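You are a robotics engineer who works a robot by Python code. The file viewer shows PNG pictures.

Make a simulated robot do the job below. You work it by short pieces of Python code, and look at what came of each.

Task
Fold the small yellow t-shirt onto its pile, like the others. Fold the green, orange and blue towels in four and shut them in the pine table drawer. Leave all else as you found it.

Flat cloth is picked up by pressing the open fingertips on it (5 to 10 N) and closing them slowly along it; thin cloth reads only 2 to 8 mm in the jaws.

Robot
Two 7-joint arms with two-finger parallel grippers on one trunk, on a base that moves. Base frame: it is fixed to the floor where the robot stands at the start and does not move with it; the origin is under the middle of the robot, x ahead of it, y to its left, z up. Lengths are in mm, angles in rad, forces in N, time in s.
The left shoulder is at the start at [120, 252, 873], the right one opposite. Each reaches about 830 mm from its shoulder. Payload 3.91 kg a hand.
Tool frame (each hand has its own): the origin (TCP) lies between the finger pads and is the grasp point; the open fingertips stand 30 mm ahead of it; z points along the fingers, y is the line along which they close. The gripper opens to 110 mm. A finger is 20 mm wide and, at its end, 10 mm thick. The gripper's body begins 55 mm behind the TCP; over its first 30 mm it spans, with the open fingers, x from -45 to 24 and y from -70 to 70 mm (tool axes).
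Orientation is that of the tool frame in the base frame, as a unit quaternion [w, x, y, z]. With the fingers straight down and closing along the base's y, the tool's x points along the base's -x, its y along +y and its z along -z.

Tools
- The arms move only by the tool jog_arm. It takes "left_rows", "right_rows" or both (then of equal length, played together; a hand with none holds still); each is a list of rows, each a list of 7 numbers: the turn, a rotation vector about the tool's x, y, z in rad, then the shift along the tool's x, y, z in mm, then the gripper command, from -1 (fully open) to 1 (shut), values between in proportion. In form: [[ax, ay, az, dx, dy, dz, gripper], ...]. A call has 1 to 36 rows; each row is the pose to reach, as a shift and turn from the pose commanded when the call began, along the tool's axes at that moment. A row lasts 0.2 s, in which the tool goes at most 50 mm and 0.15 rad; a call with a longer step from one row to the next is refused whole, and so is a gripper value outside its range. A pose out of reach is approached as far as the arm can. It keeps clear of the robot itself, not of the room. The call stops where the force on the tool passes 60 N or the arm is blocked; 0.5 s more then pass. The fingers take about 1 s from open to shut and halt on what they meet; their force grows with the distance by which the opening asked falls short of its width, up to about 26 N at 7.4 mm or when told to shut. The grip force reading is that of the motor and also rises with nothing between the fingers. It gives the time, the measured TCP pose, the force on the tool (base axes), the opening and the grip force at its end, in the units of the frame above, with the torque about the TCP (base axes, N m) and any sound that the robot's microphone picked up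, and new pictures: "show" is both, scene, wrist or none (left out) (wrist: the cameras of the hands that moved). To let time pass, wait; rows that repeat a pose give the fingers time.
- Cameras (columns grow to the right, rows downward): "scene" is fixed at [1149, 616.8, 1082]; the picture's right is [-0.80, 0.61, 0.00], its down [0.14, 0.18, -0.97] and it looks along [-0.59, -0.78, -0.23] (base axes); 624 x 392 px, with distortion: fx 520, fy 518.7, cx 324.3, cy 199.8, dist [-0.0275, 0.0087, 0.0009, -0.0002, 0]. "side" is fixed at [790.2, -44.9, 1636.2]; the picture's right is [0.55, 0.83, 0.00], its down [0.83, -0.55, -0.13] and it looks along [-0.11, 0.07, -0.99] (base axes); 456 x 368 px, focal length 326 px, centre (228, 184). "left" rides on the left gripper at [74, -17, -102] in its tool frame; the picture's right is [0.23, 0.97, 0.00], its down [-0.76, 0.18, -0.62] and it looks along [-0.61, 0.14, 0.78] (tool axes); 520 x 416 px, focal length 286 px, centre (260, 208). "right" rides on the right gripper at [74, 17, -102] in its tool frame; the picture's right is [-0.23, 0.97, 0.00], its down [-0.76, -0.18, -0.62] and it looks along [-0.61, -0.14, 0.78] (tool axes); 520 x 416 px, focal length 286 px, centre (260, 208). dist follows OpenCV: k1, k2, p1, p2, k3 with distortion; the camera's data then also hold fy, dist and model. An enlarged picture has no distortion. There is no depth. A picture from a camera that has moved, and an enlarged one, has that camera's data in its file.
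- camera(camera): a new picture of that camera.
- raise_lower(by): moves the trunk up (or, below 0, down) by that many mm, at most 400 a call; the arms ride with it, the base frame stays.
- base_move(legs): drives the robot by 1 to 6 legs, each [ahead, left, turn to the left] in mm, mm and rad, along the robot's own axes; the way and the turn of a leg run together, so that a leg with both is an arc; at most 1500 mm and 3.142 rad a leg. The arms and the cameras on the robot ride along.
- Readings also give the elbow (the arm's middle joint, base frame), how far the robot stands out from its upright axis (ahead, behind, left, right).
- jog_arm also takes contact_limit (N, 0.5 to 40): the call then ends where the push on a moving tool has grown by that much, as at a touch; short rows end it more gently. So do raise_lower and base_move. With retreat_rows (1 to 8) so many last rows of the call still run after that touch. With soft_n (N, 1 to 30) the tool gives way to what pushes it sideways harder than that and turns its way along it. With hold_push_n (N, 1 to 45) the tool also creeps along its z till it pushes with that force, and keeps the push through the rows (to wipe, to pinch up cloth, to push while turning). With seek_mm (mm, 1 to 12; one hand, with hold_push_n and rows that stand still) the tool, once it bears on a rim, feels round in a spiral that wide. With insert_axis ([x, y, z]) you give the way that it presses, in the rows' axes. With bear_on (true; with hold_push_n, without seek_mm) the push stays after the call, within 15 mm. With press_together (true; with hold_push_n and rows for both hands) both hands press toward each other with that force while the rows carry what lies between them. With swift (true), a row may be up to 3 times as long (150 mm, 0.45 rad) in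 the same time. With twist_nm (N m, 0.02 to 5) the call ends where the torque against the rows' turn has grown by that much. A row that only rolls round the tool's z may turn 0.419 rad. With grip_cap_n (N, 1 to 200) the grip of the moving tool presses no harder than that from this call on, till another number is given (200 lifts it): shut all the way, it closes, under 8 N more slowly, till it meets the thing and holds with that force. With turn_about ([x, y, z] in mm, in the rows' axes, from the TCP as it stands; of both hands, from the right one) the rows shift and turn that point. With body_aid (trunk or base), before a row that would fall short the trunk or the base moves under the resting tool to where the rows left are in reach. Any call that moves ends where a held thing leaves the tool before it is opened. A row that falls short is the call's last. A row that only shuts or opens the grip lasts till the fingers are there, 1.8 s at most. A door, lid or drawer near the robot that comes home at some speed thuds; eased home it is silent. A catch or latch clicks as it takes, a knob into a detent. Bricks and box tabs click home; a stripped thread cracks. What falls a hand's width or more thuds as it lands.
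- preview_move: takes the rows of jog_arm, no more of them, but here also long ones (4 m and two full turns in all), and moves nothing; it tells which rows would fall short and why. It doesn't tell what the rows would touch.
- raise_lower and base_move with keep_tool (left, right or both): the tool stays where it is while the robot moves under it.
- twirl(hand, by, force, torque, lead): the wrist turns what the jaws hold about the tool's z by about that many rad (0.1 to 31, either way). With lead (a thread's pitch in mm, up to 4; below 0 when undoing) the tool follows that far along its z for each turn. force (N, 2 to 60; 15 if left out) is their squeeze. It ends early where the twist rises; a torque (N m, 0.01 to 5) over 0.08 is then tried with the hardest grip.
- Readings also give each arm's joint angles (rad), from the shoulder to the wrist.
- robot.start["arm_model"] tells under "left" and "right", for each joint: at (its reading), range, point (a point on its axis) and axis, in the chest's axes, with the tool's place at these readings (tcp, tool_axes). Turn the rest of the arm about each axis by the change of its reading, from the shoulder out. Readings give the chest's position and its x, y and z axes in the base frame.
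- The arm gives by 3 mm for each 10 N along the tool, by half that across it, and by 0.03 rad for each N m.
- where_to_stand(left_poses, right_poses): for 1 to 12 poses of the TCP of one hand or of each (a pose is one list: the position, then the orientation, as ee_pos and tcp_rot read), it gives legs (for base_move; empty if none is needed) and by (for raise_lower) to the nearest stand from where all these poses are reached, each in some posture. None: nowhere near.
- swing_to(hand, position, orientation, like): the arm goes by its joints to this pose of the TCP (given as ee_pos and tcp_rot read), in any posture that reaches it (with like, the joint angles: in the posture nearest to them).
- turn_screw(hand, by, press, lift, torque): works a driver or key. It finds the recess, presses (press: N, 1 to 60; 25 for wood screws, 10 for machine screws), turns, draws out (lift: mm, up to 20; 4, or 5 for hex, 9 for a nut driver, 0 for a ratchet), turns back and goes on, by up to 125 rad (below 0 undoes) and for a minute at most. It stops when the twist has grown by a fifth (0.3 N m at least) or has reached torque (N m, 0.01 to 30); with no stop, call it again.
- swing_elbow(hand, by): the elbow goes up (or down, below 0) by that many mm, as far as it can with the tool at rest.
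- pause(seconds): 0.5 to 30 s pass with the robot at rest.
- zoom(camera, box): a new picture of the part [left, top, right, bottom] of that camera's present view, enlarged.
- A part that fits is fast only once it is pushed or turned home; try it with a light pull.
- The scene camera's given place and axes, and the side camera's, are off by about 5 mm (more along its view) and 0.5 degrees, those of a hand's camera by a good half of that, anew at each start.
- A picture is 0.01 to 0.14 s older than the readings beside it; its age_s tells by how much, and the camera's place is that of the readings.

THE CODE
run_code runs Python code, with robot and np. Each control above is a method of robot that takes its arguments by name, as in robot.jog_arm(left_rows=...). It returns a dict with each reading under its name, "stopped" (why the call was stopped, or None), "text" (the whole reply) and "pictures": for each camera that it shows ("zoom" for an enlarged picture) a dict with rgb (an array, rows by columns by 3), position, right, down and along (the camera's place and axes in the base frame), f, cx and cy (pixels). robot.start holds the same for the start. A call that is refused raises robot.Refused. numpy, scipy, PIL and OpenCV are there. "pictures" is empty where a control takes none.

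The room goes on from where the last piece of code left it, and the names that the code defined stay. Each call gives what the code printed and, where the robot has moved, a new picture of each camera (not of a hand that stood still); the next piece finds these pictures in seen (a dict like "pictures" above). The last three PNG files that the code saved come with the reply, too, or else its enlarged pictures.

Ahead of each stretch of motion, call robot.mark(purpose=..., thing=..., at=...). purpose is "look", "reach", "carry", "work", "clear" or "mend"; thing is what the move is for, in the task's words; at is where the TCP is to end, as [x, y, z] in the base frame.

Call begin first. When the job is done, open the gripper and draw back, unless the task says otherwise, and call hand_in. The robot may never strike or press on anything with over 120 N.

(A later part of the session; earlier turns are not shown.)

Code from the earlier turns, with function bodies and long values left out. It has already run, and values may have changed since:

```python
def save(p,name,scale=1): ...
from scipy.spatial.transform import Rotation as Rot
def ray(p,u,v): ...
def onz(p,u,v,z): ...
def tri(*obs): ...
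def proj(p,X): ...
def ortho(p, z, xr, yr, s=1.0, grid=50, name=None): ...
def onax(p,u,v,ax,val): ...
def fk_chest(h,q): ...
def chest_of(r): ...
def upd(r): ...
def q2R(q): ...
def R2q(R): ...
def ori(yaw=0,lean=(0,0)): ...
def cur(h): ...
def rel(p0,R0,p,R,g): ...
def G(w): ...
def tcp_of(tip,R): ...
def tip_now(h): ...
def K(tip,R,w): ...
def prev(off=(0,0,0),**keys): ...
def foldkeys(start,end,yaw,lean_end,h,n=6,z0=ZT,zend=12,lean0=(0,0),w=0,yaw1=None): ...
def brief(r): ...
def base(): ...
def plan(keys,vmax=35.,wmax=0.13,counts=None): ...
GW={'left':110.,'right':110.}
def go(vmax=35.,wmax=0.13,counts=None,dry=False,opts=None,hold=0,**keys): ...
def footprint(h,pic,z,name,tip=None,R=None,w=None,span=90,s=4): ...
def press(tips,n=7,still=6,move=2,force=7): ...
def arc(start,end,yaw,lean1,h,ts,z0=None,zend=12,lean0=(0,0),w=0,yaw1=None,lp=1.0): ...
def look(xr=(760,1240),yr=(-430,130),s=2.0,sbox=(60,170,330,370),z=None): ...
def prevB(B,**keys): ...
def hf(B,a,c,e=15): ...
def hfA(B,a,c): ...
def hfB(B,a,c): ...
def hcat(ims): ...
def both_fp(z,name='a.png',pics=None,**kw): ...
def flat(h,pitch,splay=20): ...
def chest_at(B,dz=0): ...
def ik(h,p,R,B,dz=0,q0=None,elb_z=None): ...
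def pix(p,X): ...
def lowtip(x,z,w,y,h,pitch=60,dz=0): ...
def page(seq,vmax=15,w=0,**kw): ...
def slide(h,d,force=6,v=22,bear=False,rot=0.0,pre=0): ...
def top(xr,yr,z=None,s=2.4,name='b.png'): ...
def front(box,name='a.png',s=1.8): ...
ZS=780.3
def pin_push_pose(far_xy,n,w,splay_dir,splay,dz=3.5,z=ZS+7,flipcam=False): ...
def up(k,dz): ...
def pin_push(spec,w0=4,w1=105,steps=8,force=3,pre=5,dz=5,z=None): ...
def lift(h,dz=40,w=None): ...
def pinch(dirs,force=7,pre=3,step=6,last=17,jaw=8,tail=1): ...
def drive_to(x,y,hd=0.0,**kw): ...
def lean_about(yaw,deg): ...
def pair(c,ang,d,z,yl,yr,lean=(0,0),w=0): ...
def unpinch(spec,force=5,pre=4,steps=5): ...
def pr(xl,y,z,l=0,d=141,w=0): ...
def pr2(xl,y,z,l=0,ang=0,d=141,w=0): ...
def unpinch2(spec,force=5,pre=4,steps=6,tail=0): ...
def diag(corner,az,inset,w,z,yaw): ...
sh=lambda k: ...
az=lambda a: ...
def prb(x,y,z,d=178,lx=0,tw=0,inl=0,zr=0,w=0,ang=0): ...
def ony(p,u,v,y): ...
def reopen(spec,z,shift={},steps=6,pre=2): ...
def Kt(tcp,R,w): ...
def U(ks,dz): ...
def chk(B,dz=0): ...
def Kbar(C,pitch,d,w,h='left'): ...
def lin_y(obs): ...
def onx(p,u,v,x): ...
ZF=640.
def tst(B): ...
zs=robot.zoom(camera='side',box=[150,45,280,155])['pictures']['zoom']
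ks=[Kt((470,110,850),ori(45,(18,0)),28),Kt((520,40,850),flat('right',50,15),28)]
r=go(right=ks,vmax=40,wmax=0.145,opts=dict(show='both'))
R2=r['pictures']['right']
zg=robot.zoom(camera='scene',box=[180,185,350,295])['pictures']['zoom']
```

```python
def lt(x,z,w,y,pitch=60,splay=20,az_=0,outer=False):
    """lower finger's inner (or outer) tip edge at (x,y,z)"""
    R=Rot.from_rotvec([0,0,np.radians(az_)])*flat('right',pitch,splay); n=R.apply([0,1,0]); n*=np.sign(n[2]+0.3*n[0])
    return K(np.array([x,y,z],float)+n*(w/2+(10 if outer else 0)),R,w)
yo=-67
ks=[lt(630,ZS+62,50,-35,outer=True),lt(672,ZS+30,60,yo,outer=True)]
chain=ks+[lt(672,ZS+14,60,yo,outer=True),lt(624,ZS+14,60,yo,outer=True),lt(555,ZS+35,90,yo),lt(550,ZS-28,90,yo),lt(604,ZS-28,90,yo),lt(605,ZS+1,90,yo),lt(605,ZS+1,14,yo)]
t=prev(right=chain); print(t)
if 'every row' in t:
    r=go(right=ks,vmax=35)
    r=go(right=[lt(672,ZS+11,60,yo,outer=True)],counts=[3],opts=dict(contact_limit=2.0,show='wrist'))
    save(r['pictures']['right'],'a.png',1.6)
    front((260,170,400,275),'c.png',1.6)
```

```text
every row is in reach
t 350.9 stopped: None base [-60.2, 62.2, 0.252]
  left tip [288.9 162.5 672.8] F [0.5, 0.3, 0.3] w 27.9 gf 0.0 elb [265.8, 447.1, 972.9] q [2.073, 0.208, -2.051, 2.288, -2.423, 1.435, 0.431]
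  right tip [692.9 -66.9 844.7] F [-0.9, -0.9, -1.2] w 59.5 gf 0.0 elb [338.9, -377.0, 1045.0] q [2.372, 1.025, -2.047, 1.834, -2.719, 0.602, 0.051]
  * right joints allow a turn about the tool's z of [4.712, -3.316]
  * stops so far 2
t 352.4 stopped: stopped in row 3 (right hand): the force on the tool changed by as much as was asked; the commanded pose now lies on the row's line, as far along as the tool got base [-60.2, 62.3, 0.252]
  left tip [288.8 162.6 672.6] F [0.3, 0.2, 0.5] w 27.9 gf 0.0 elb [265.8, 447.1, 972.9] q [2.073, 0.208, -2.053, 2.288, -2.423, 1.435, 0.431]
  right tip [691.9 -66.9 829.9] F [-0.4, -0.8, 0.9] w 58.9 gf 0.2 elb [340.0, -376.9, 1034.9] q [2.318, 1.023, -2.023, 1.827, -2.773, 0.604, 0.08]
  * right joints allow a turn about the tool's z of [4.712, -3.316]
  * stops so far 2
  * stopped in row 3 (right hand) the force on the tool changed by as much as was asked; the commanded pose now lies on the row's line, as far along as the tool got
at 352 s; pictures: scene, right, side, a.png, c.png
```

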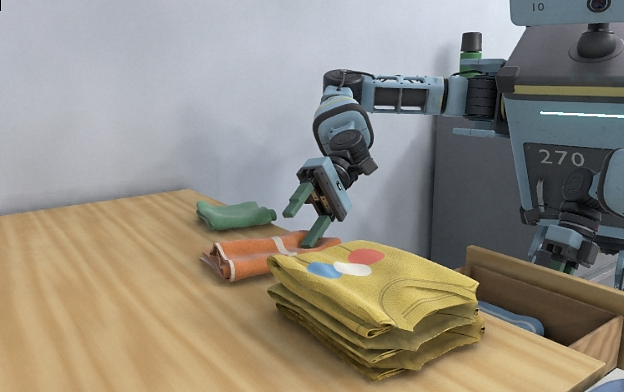

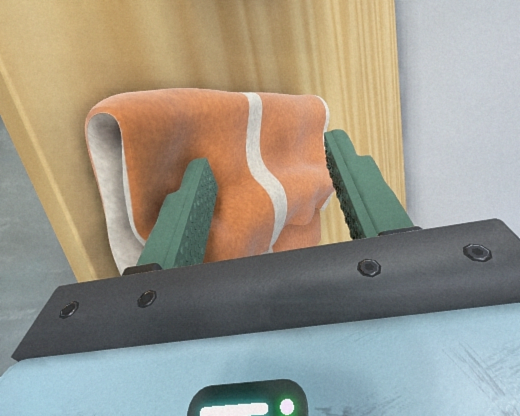

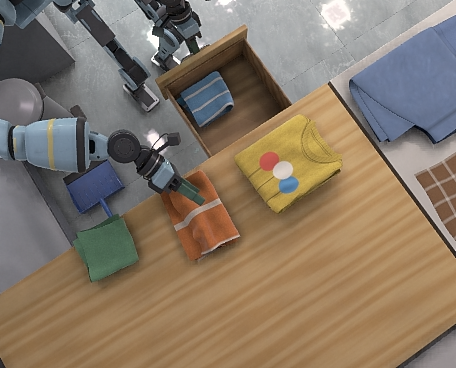

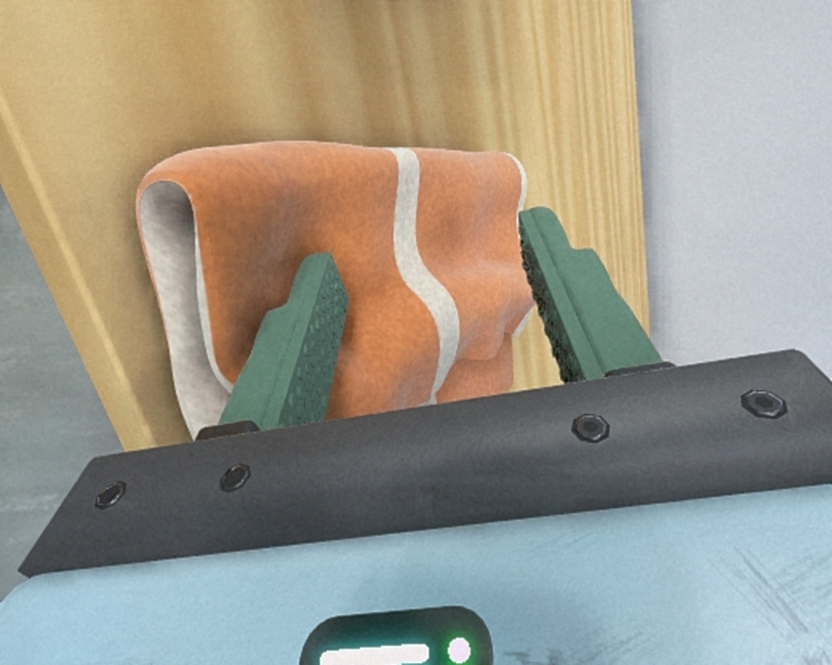

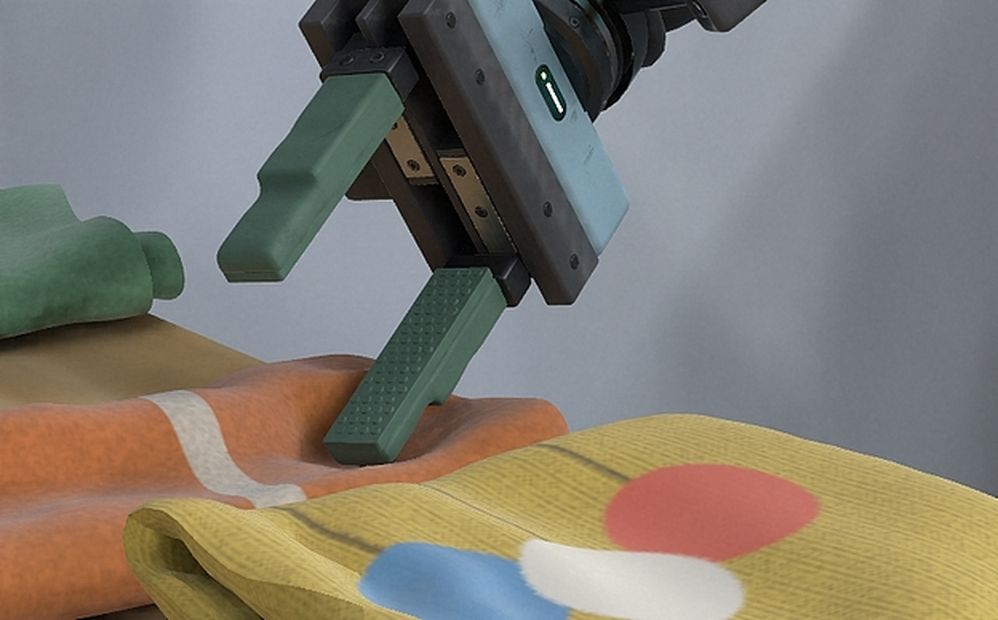

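```python
r=go(right=[lt(650,ZS+14,60,yo,outer=True),lt(622,ZS+14,60,yo,outer=True)],counts=[2,2])
r=go(right=[lt(612,ZS+50,70,yo),lt(556,ZS+50,88,yo+1),lt(545,ZS-5,90,yo+2)],counts=[2,2,3],opts=dict(show='both'))
save(r['pictures']['right'],'a.png',1.6)
top((520,820),(-220,40),z=ZS+12,s=2.6,name='b.png')
front((260,170,400,275),'c.png',1.6)
```

```text
t 353.5 stopped: None base [-60.2, 62.2, 0.252]
  left tip [288.9 162.6 672.6] F [0.3, 0.3, 0.7] w 27.9 gf 0.1 elb [266.0, 448.0, 973.0] q [2.073, 0.208, -2.053, 2.288, -2.423, 1.435, 0.431]
  right tip [642.4 -67.3 829.4] F [0.5, -0.7, 1.1] w 58.9 gf 0.0 elb [319.9, -398.9, 1027.0] q [2.286, 1.115, -1.986, 2.025, -2.841, 0.726, 0.106]
  * right joints allow a turn about the tool's z of [4.712, -3.142]
  * stops so far 2
t 356.0 stopped: None base [-60.2, 62.2, 0.252]
  left tip [289.1 162.5 672.8] F [0.4, 0.5, 0.5] w 27.9 gf 0.0 elb [266.0, 448.0, 973.0] q [2.075, 0.208, -2.051, 2.29, -2.421, 1.436, 0.431]
  right tip [567.2 -64.3 814.3] F [-0.4, -0.5, -1.0] w 91.0 gf 0.2 elb [262.1, -421.0, 904.2] q [1.241, 1.145, -0.867, 2.281, -2.847, 0.993, -0.286]
  * right joints allow a turn about the tool's z of [4.538, -2.618]
  * stops so far 2
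at 356 s; pictures: scene, right, side, a.png, b.png, c.png
```

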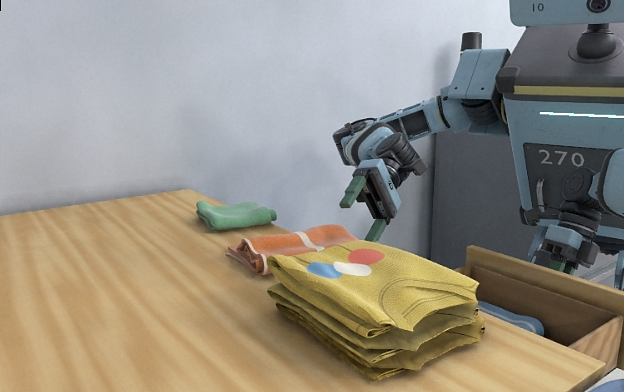

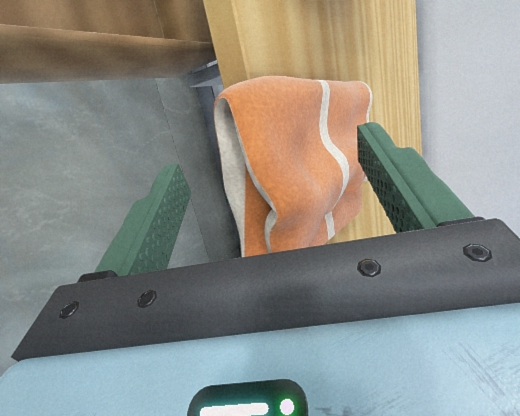

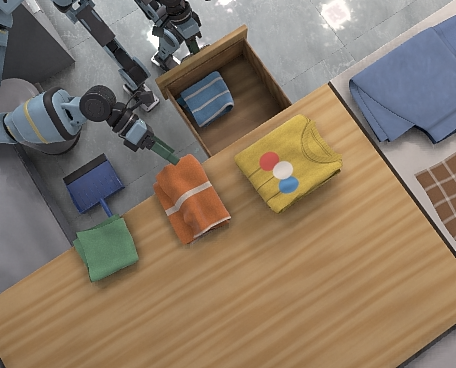

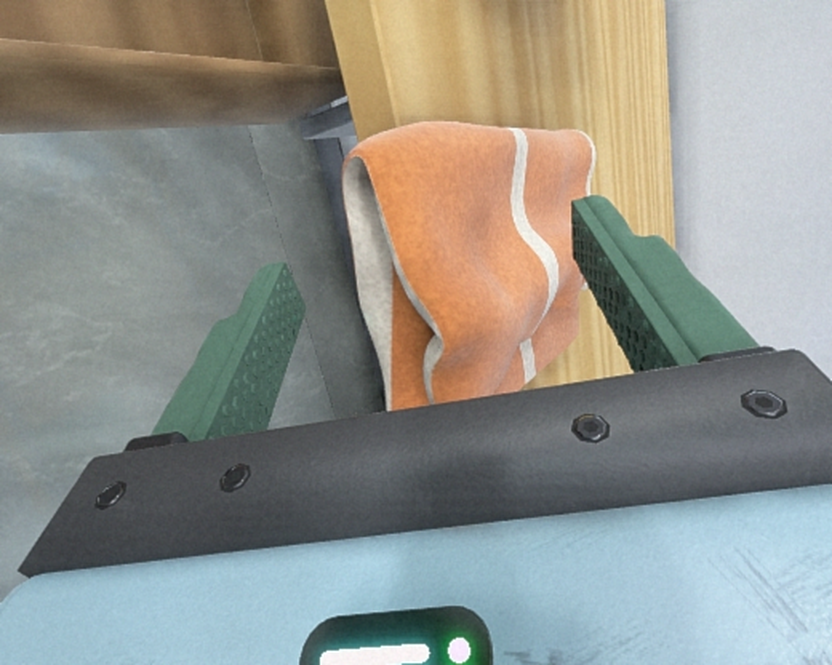

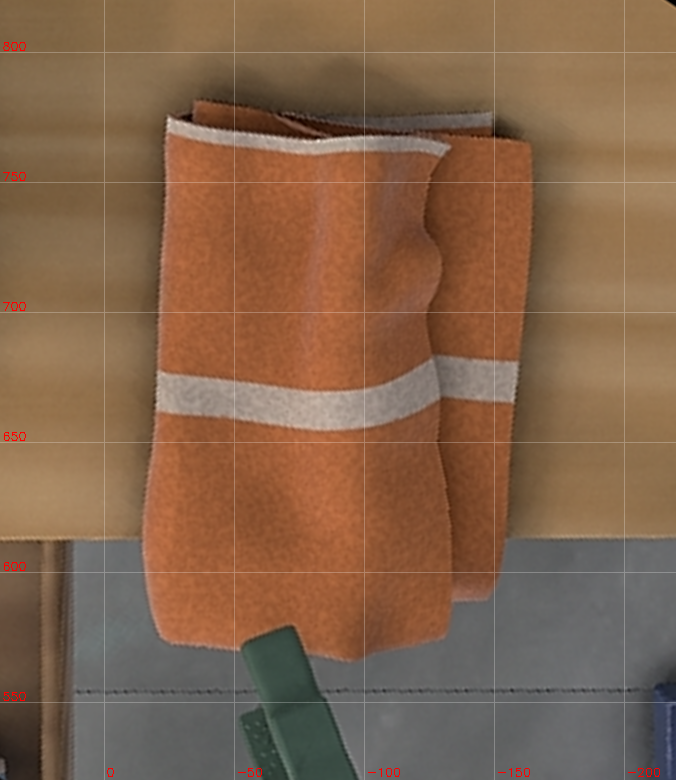

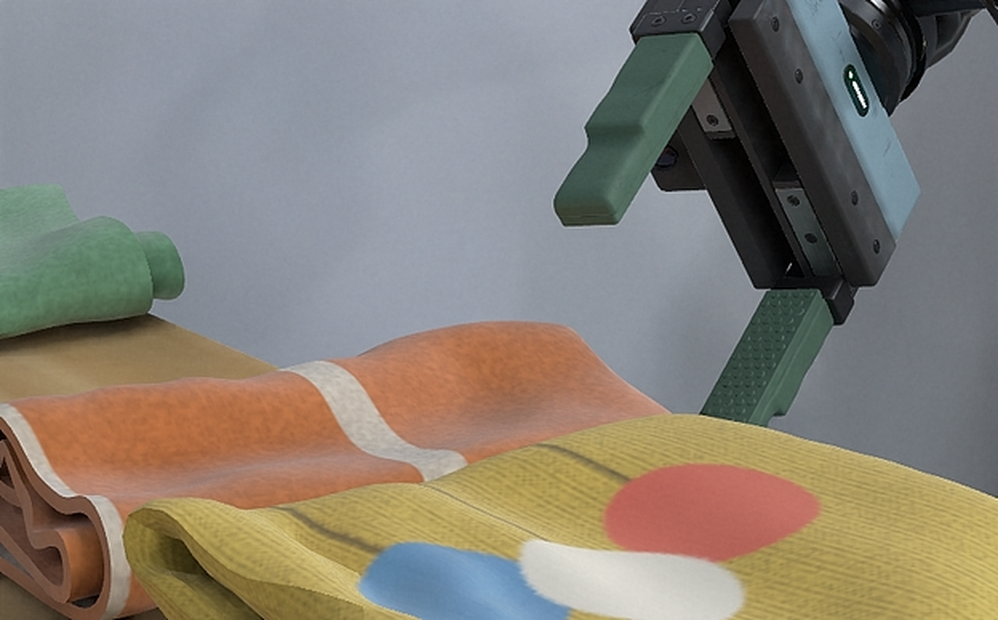

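```python
R2=r['pictures']['right']
for u,v in[(345,190),(355,270),(370,340)]: print([onx(R2,u/1.6,v/1.6,x) for x in(574,582)])
yo=-59
ks=[lt(552,ZS-38,100,yo),lt(600,ZS-40,100,yo),lt(605,ZS-20,96,yo),lt(606,ZS+1,80,yo)]
r=go(right=ks,counts=[2,2,1,2],opts=dict(show='wrist'))
save(r['pictures']['right'],'a.png',1.6)
front((260,170,400,275),'c.png',1.6)
```

```text
[array([574. , -37.7, 783.7]), array([582. , -37.5, 776.2])]
[array([574. , -67.3, 778.4]), array([582. , -69. , 770.5])]
[array([574. , -96.9, 776.6]), array([ 582. , -100.4,  768.6])]
t 358.0 stopped: None base [-60.2, 62.3, 0.252]
  left tip [288.9 162.6 672.6] F [0.4, 0.5, 0.4] w 27.9 gf 0.0 elb [266.0, 447.0, 973.2] q [2.073, 0.208, -2.053, 2.288, -2.423, 1.435, 0.431]
  right tip [626.1 -59.6 815.3] F [-0.8, -0.5, -1.3] w 79.9 gf 0.2 elb [258.0, -349.9, 805.0] q [1.011, 0.77, -0.393, 2.072, -2.735, 1.061, -0.808]
  * right joints allow a turn about the tool's z of [4.538, -2.967]
  * stops so far 2
at 358 s; pictures: scene, right, side, a.png, c.png
```

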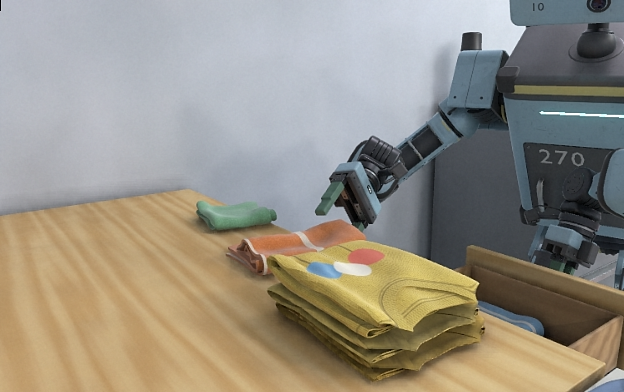

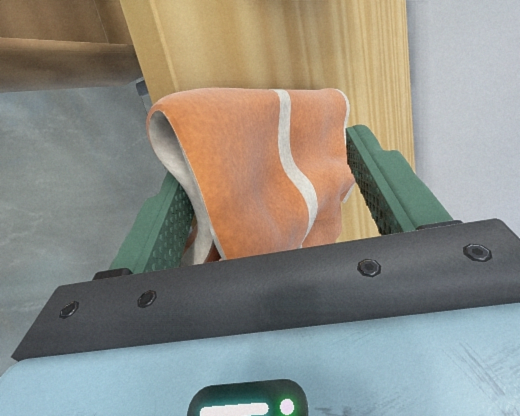

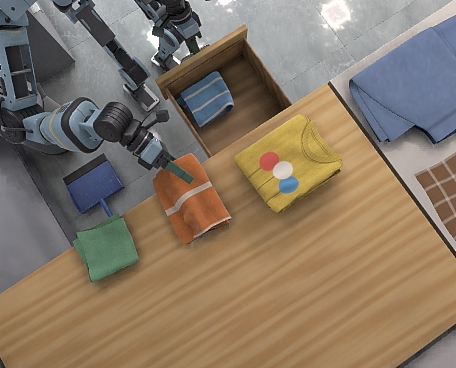

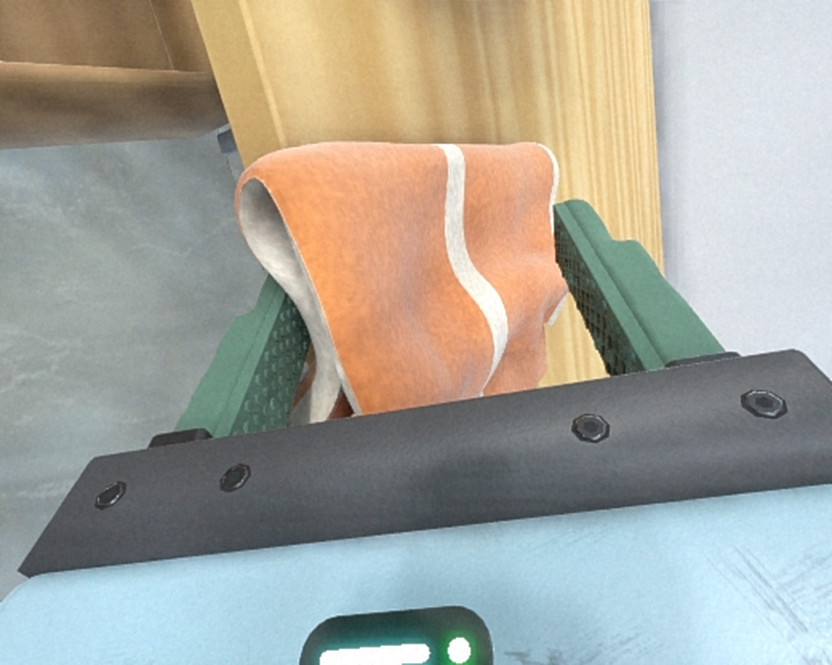

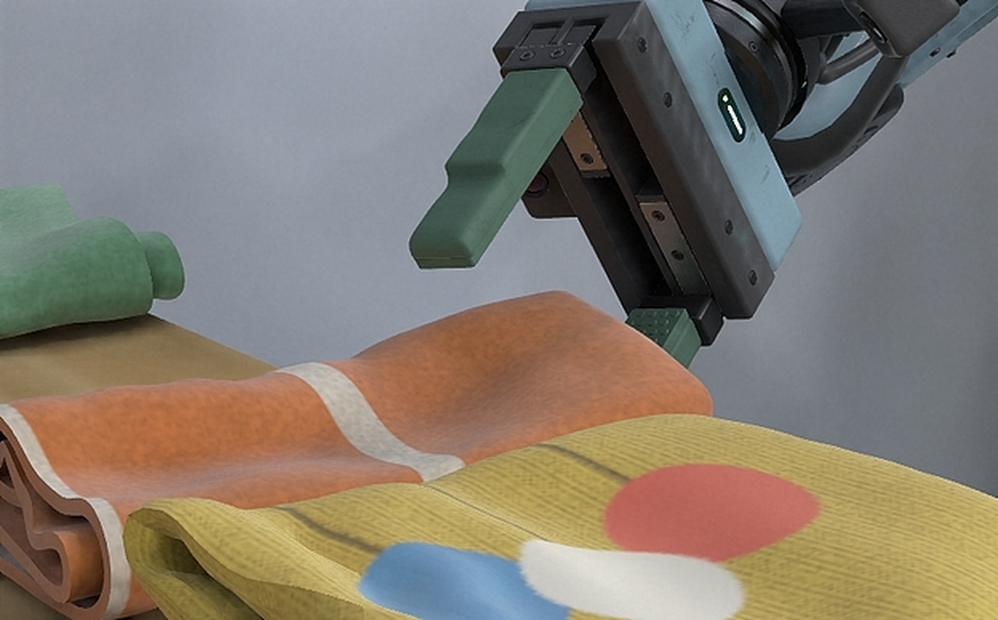

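```python
ks=[lt(606,ZS+2,w,yo) for w in (60,42,26)]; k=lt(606,ZS+2,13,yo); ks.append((k[0],k[1],0))
r=go(right=ks,counts=[1,1,1,1],hold=2,opts=dict(grip_cap_n=20))
if r['right_finger_force']>6:
    robot.mark(purpose='carry',thing='orange towel',at=[545,-40,1030])
    ks=[K([606,-59,ZS+40],flat('right',55),0),K([600,-55,ZS+130],flat('right',35),0),K([565,-35,ZS+215],flat('right',15),0)]
    r=go(right=ks,vmax=35,hold=1,opts=dict(show='both'))
    front((270,90,440,270),'c.png',1.8)
    save(r['pictures']['right'],'a.png',1.6)
```

```text
t 359.8 stopped: None base [-60.2, 62.3, 0.252]
  left tip [289.  162.6 672.6] F [0.4, 0.6, 0.7] w 27.9 gf 0.1 elb [266.0, 447.0, 973.2] q [2.073, 0.208, -2.053, 2.288, -2.423, 1.435, 0.431]
  right tip [608.9 -58.4 788.2] F [-0.3, -0.9, -1.1] w 27.7 gf 0.7 elb [236.9, -353.8, 794.1] q [0.915, 0.77, -0.391, 2.101, -2.805, 1.012, -0.78]
  * left_mean force [0.43, 0.4, 0.62]
  * right_mean force [-0.55, -0.9, -1.39]
  * right joints allow a turn about the tool's z of [4.712, -2.618]
  * stops so far 2
at 360 s; pictures: scene, right, side
```

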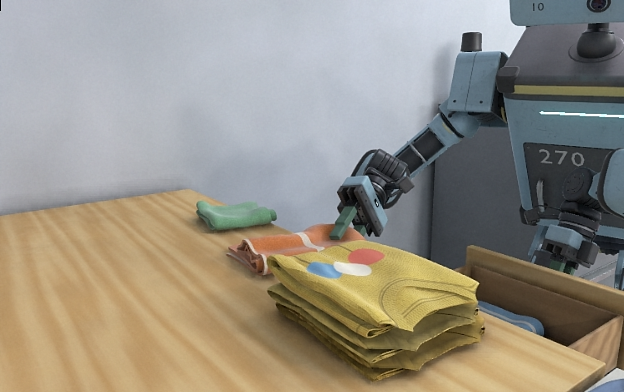

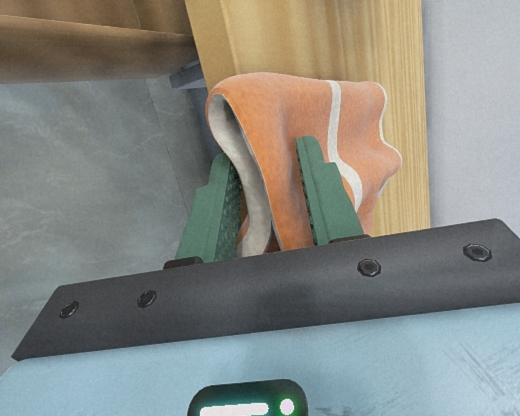

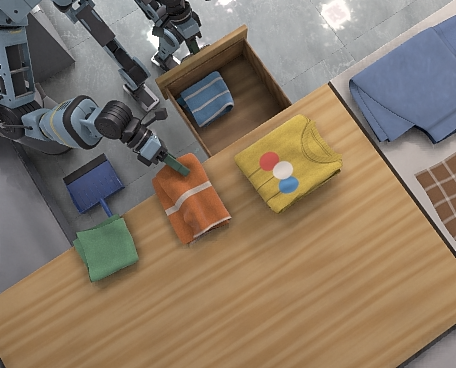

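```python
p0,R0=cur('right')
r=brief(robot.jog_arm(right_rows=[rel(p0,R0,p0,R0,1.0)]*2,grip_cap_n=22)); GW['right']=0
if r['right_finger_force']>6:
    robot.mark(purpose='carry',thing='orange towel',at=[545,-40,1030])
    ks=[K([606,-59,ZS+40],flat('right',55),0),K([600,-55,ZS+130],flat('right',35),0),K([565,-35,ZS+215],flat('right',15),0)]
    r=go(right=ks,vmax=35,hold=1,opts=dict(show='both'))
    front((270,90,440,270),'c.png',1.8)
    save(r['pictures']['right'],'a.png',1.6)
```

```text
t 361.3 stopped: None base [-60.2, 62.3, 0.252]
  left tip [288.8 162.6 672.6] F [0.6, 0.6, 1.0] w 27.9 gf 0.1 elb [266.0, 447.0, 973.2] q [2.073, 0.208, -2.053, 2.288, -2.423, 1.435, 0.431]
  right tip [609.5 -58.7 789.9] F [-0.7, -1.1, 1.9] w 12.2 gf 17.1 elb [237.0, -354.9, 794.2] q [0.913, 0.77, -0.386, 2.101, -2.803, 1.005, -0.778]
  * left_mean force [0.42, 0.41, 0.65]
  * right_mean force [0.15, -0.69, 1.87]
  * right joints allow a turn about the tool's z of [4.712, -2.618]
  * stops so far 2
t 363.2 stopped: None base [-60.1, 62.2, 0.252]
  left tip [289.2 162.7 672.7] F [0.4, 0.3, 0.5] w 27.9 gf 0.0 elb [267.0, 447.0, 973.0] q [2.075, 0.208, -2.051, 2.29, -2.421, 1.436, 0.431]
  right tip [565.9 -34.7 993.9] F [-0.6, 0.1, -1.1] w 10.8 gf 26.3 elb [388.9, -294.0, 982.2] q [1.944, 0.705, -0.653, 1.702, -1.756, 1.929, -0.545]
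  * right joints allow a turn about the tool's z of [3.491, -2.443]
  * stops so far 2
at 363 s; pictures: scene, right, side, c.png, a.png
```

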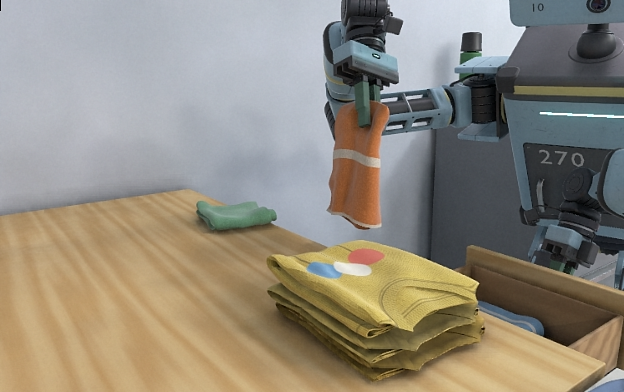

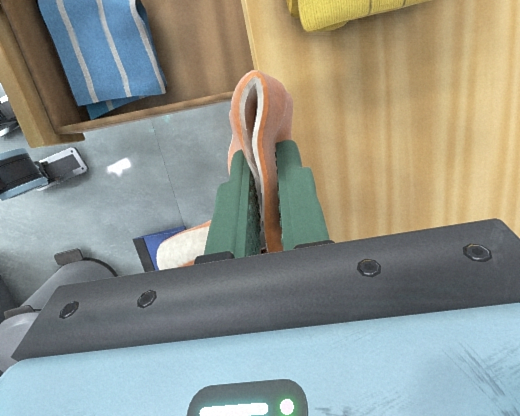

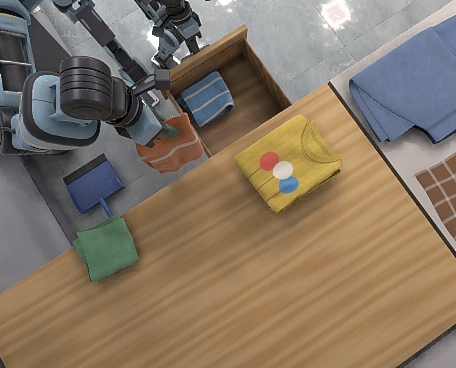

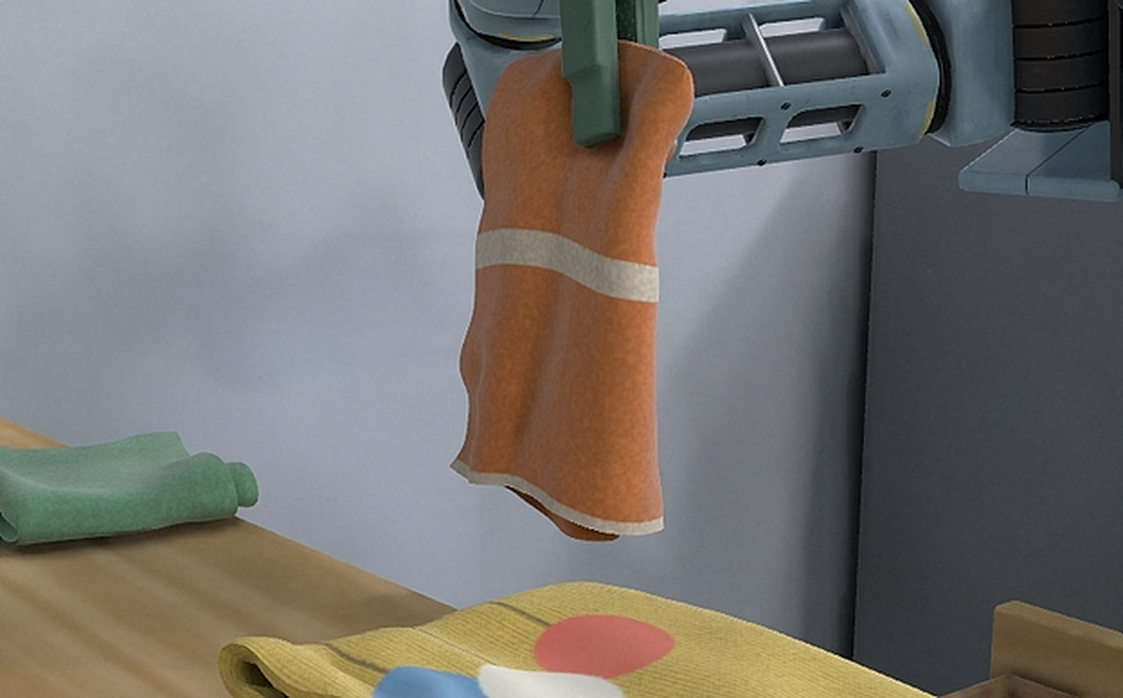

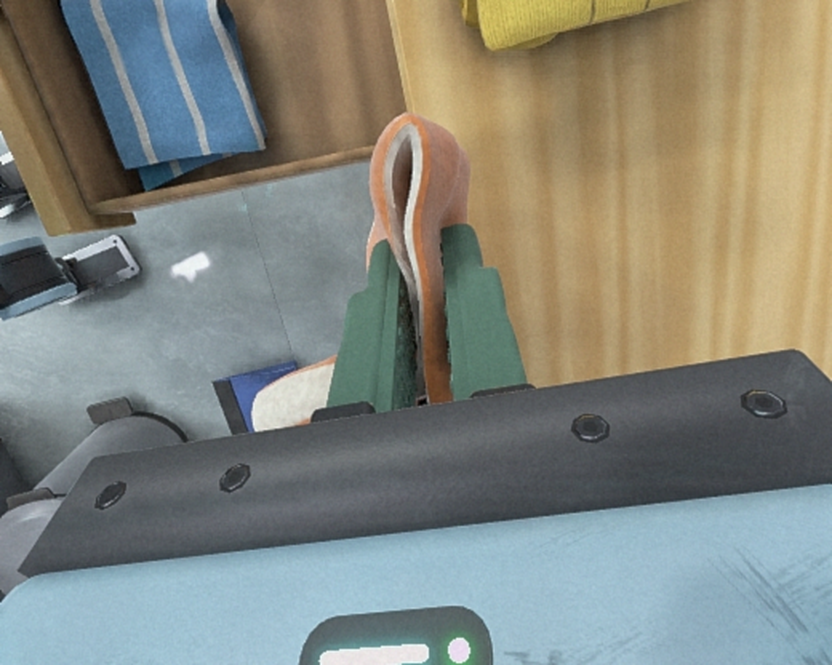

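```python
zs=robot.zoom(camera='side',box=[120,100,215,180])['pictures']['zoom']; save(zs,'a.png',2)
z1=front((310,150,410,240),'c.png',1.8)
def fo(x,z,p,y=243,sp=20): return K([x,y,ZF+z],flat('right',p,sp),0)
ks=[fo(545,330,15,100),fo(535,290,20),fo(555,185,35),fo(555,158,40),fo(505,130,35),fo(462,80,25),fo(442,40,15),fo(505,24,35)]
print(prev(right=ks))
```

```text
every row is in reach
at 365 s; pictures: scene, side, a.png, c.png
```

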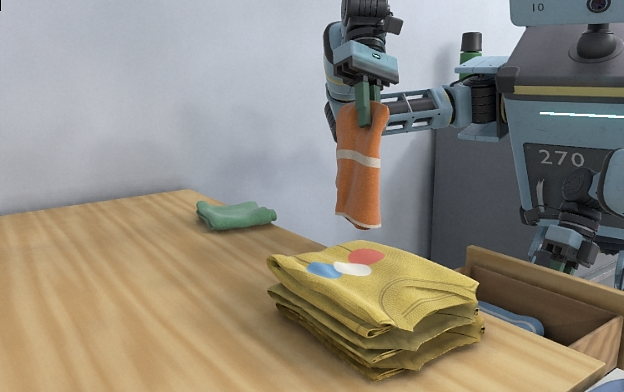

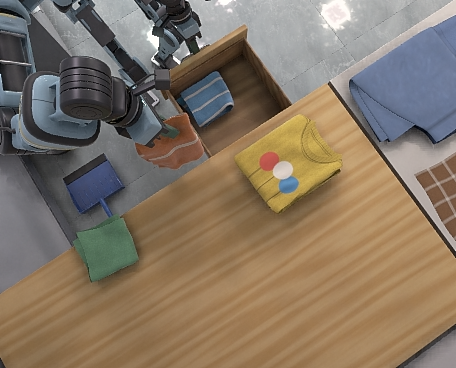

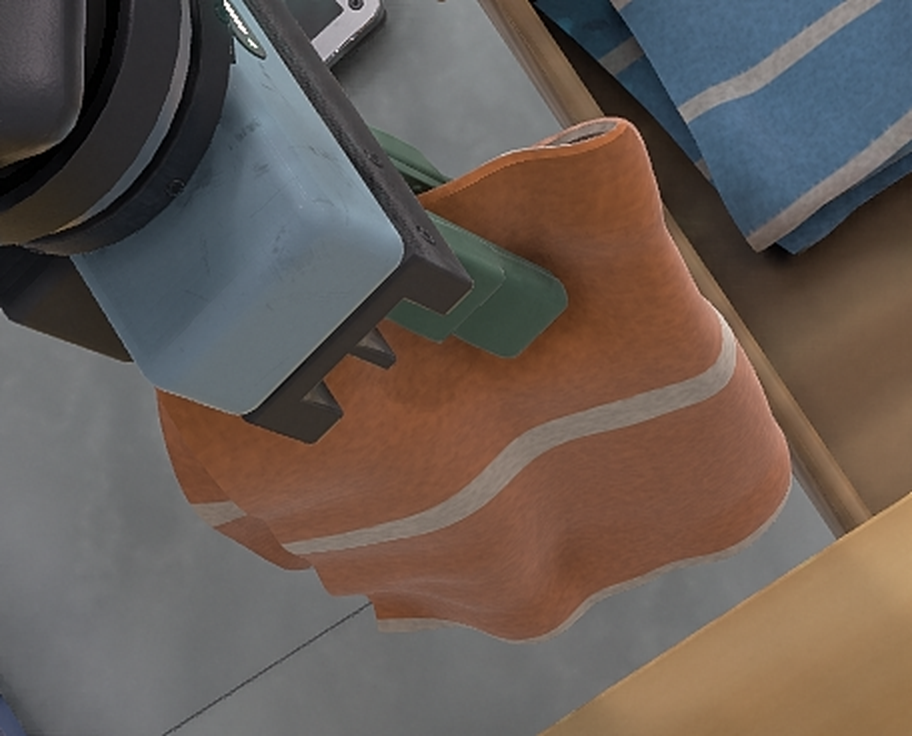

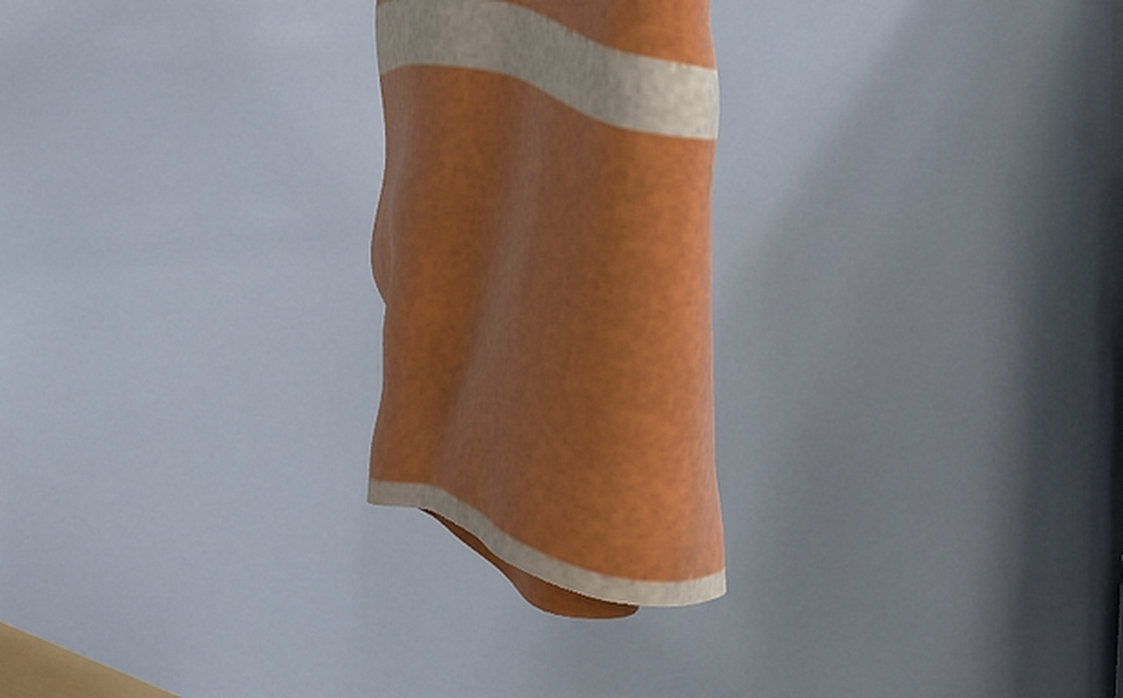

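```python
print('crease lower end',tri((z1,725/1.8,590/1.8),(zs,790/2,480/2)),'free corner',tri((z1,368/1.8,502/1.8),(zs,378/2,630/2)))
robot.mark(purpose='carry',thing='orange towel',at=[490,238,ZF+48])
ks=[fo(535,335,15,90),fo(520,285,22,236),fo(556,178,40,240),fo(556,152,45,240),fo(515,140,45,241)]
r=go(right=ks,counts=[4,5,4,2,3],opts=dict(show='both'))
zs=robot.zoom(camera='side',box=[190,45,310,150])['pictures']['zoom']; save(zs,'a.png',2)
save(r['pictures']['right'],'b.png',1.8)
```

```text
crease lower end (array([592.2,  15.4, 847. ]), [13.6, 13.6]) free corner (array([ 574.5, -107.7,  840.4]), [0.8, 0.8])
t 369.4 stopped: None base [-60.2, 62.3, 0.252]
  left tip [289.  162.9 672.6] F [0.6, 0.7, 0.5] w 27.9 gf 0.1 elb [266.1, 447.0, 972.9] q [2.072, 0.208, -2.053, 2.286, -2.424, 1.433, 0.431]
  right tip [515.7 242.1 780.7] F [-0.3, -0.7, -1.5] w 10.8 gf 26.1 elb [397.0, -139.9, 908.9] q [1.817, 0.255, -1.459, 1.792, -2.712, 1.415, 0.066]
  * right joints allow a turn about the tool's z of [3.142, -3.84]
  * stops so far 2
at 369 s; pictures: scene, right, side, a.png, b.png
```

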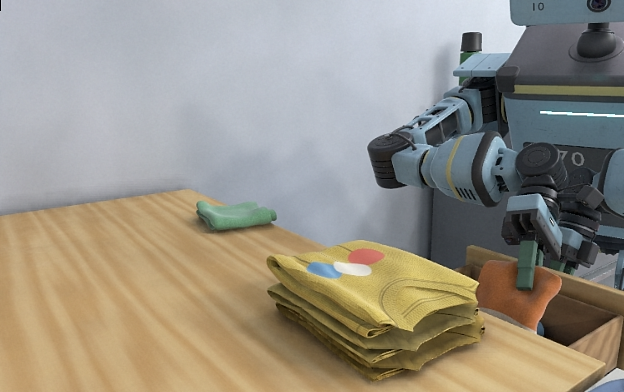

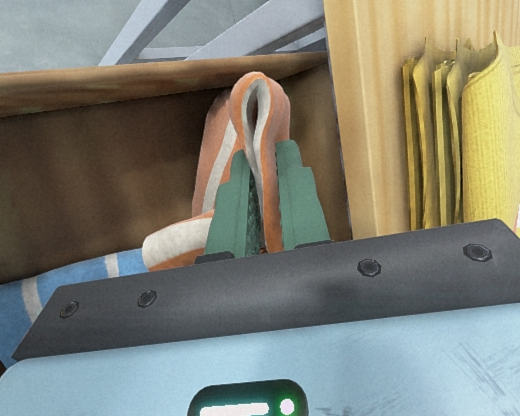

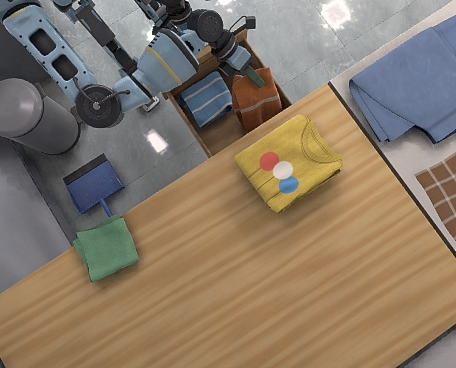

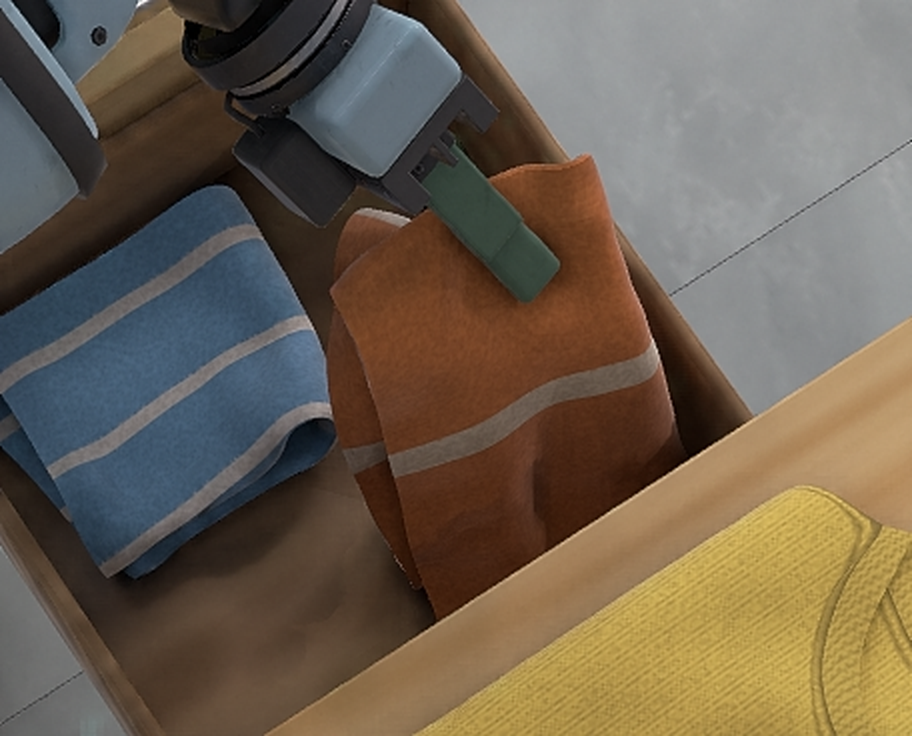

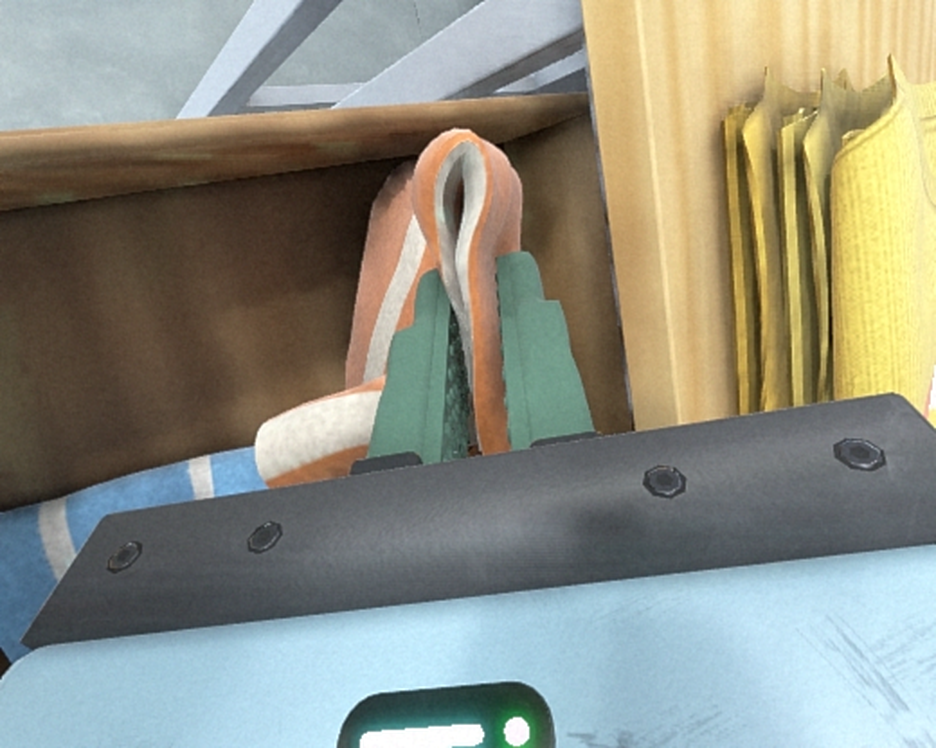

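```python
def fo(x,z,p,y=243,sp=20,az_=0,w=0): return K([x,y,ZF+z],Rot.from_rotvec([0,0,np.radians(az_)])*flat('right',p,sp),w)
ks=[fo(478,108,36,238,az_=5),fo(452,68,23,238,az_=8)]
r=go(right=ks,counts=[3,3],opts=dict(show='both'))
zs=robot.zoom(camera='side',box=[190,45,310,150])['pictures']['zoom']; save(zs,'a.png',2)
save(r['pictures']['right'],'b.png',1.8)
front((490,260,624,360),'c.png',1.6)
```

```text
t 372.0 stopped: None base [-60.2, 62.3, 0.252]
  left tip [289.  163.  672.6] F [0.7, 0.2, 0.4] w 27.9 gf 0.1 elb [266.1, 447.0, 972.9] q [2.072, 0.208, -2.053, 2.286, -2.424, 1.435, 0.431]
  right tip [453.  238.4 707.8] F [-0.1, -0.3, -0.7] w 10.6 gf 26.3 elb [385.9, -156.1, 880.0] q [1.716, 0.295, -1.414, 1.77, -2.375, 1.29, -0.079]
  * right joints allow a turn about the tool's z of [3.665, -3.84]
  * stops so far 2
at 372 s; pictures: scene, right, side, a.png, b.png, c.png
```

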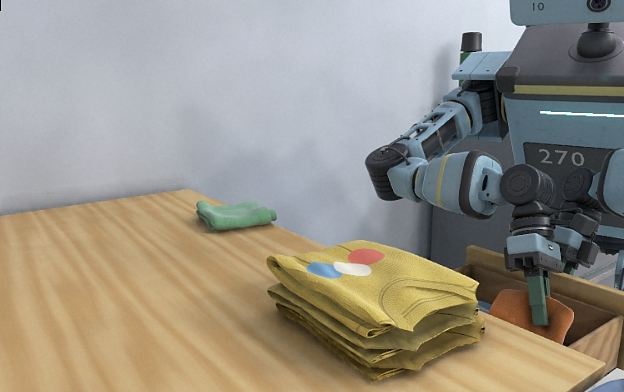

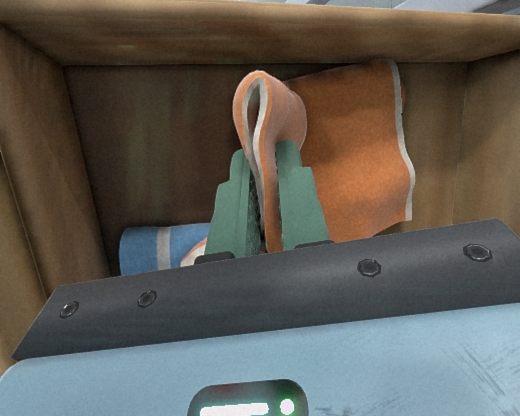

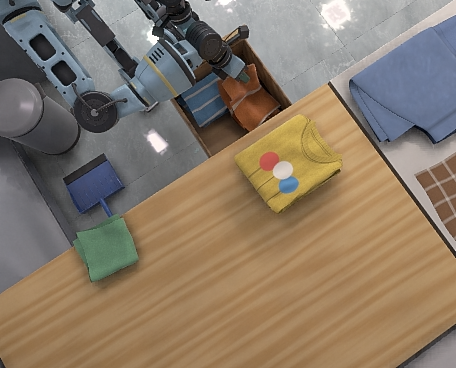

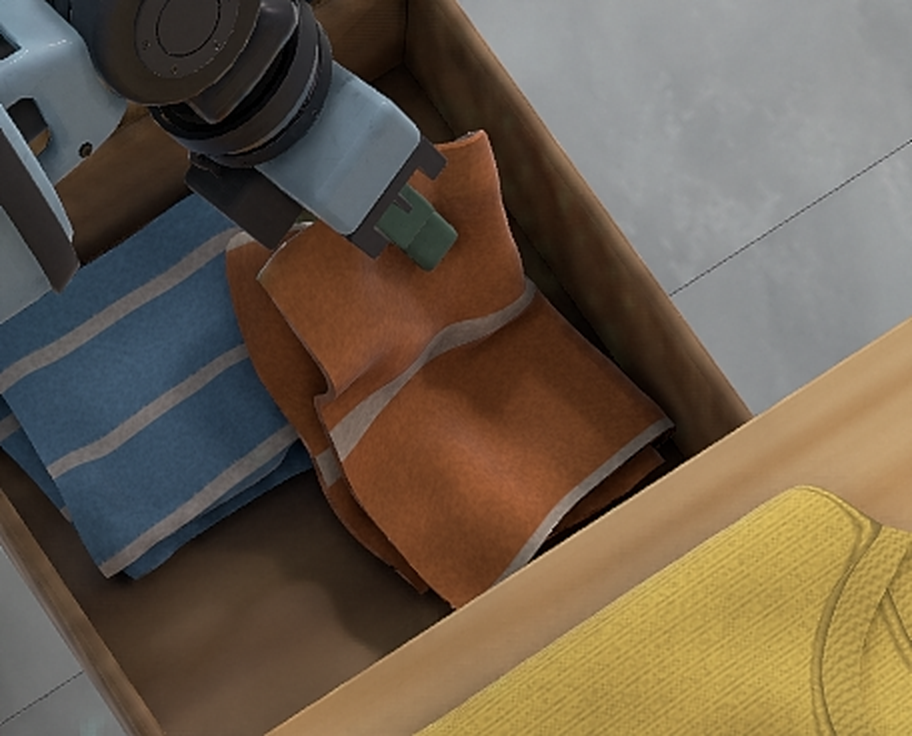

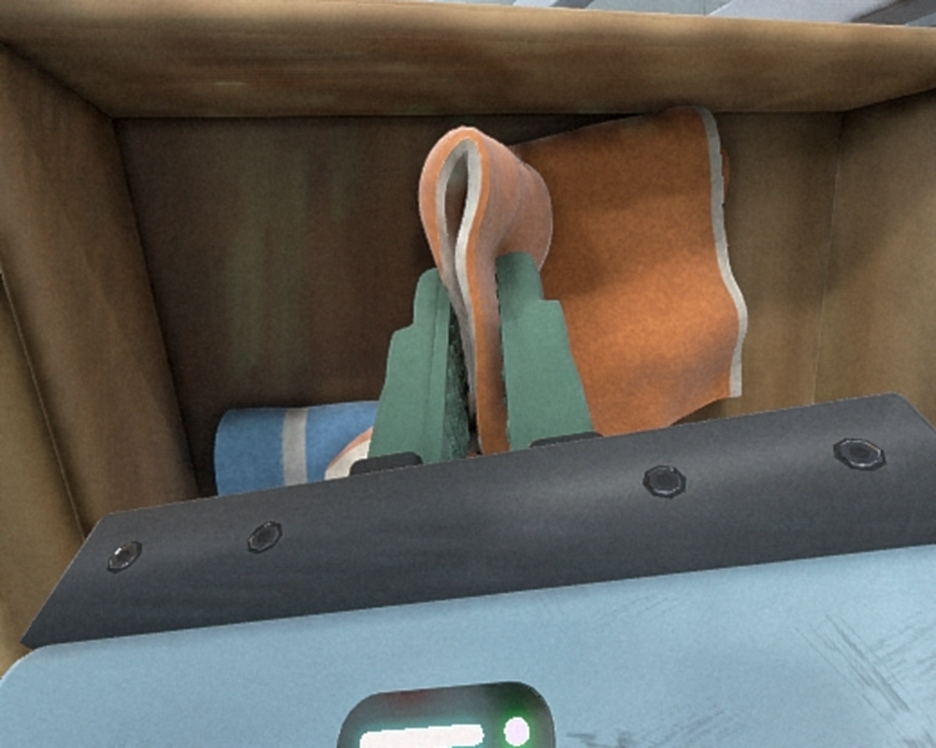

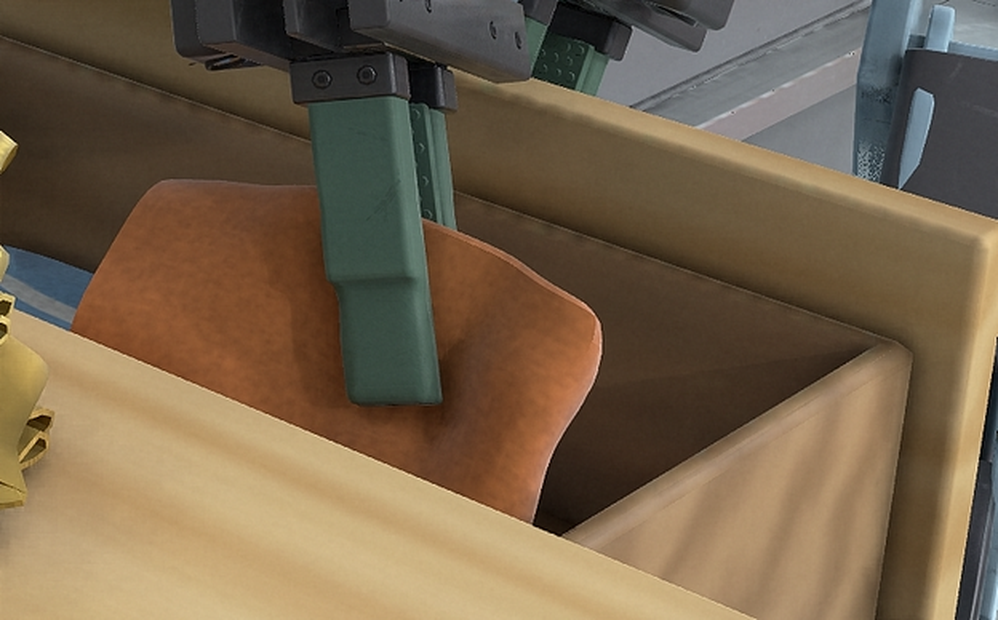

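```python
ks=[fo(438,40,16,241,az_=5),fo(455,30,22,244,az_=4),fo(506,25,38,247,az_=2)]
r=go(right=ks,counts=[3,2,4],opts=dict(show='both'))
zs=robot.zoom(camera='side',box=[190,45,310,150])['pictures']['zoom']; save(zs,'a.png',2)
save(r['pictures']['right'],'b.png',1.8)
```

```text
t 374.3 stopped: None base [-60.2, 62.3, 0.252]
  left tip [288.9 162.9 672.6] F [0.3, 0.5, 0.3] w 27.9 gf 0.0 elb [266.1, 447.0, 972.9] q [2.073, 0.208, -2.053, 2.288, -2.423, 1.435, 0.431]
  right tip [505.6 246.7 665. ] F [-1.1, -0.3, -0.5] w 10.8 gf 25.9 elb [374.9, -138.9, 860.0] q [1.662, 0.237, -1.531, 1.621, -2.759, 1.201, 0.068]
  * right joints allow a turn about the tool's z of [3.142, -4.014]
  * stops so far 2
at 374 s; pictures: scene, right, side, a.png, b.png
```

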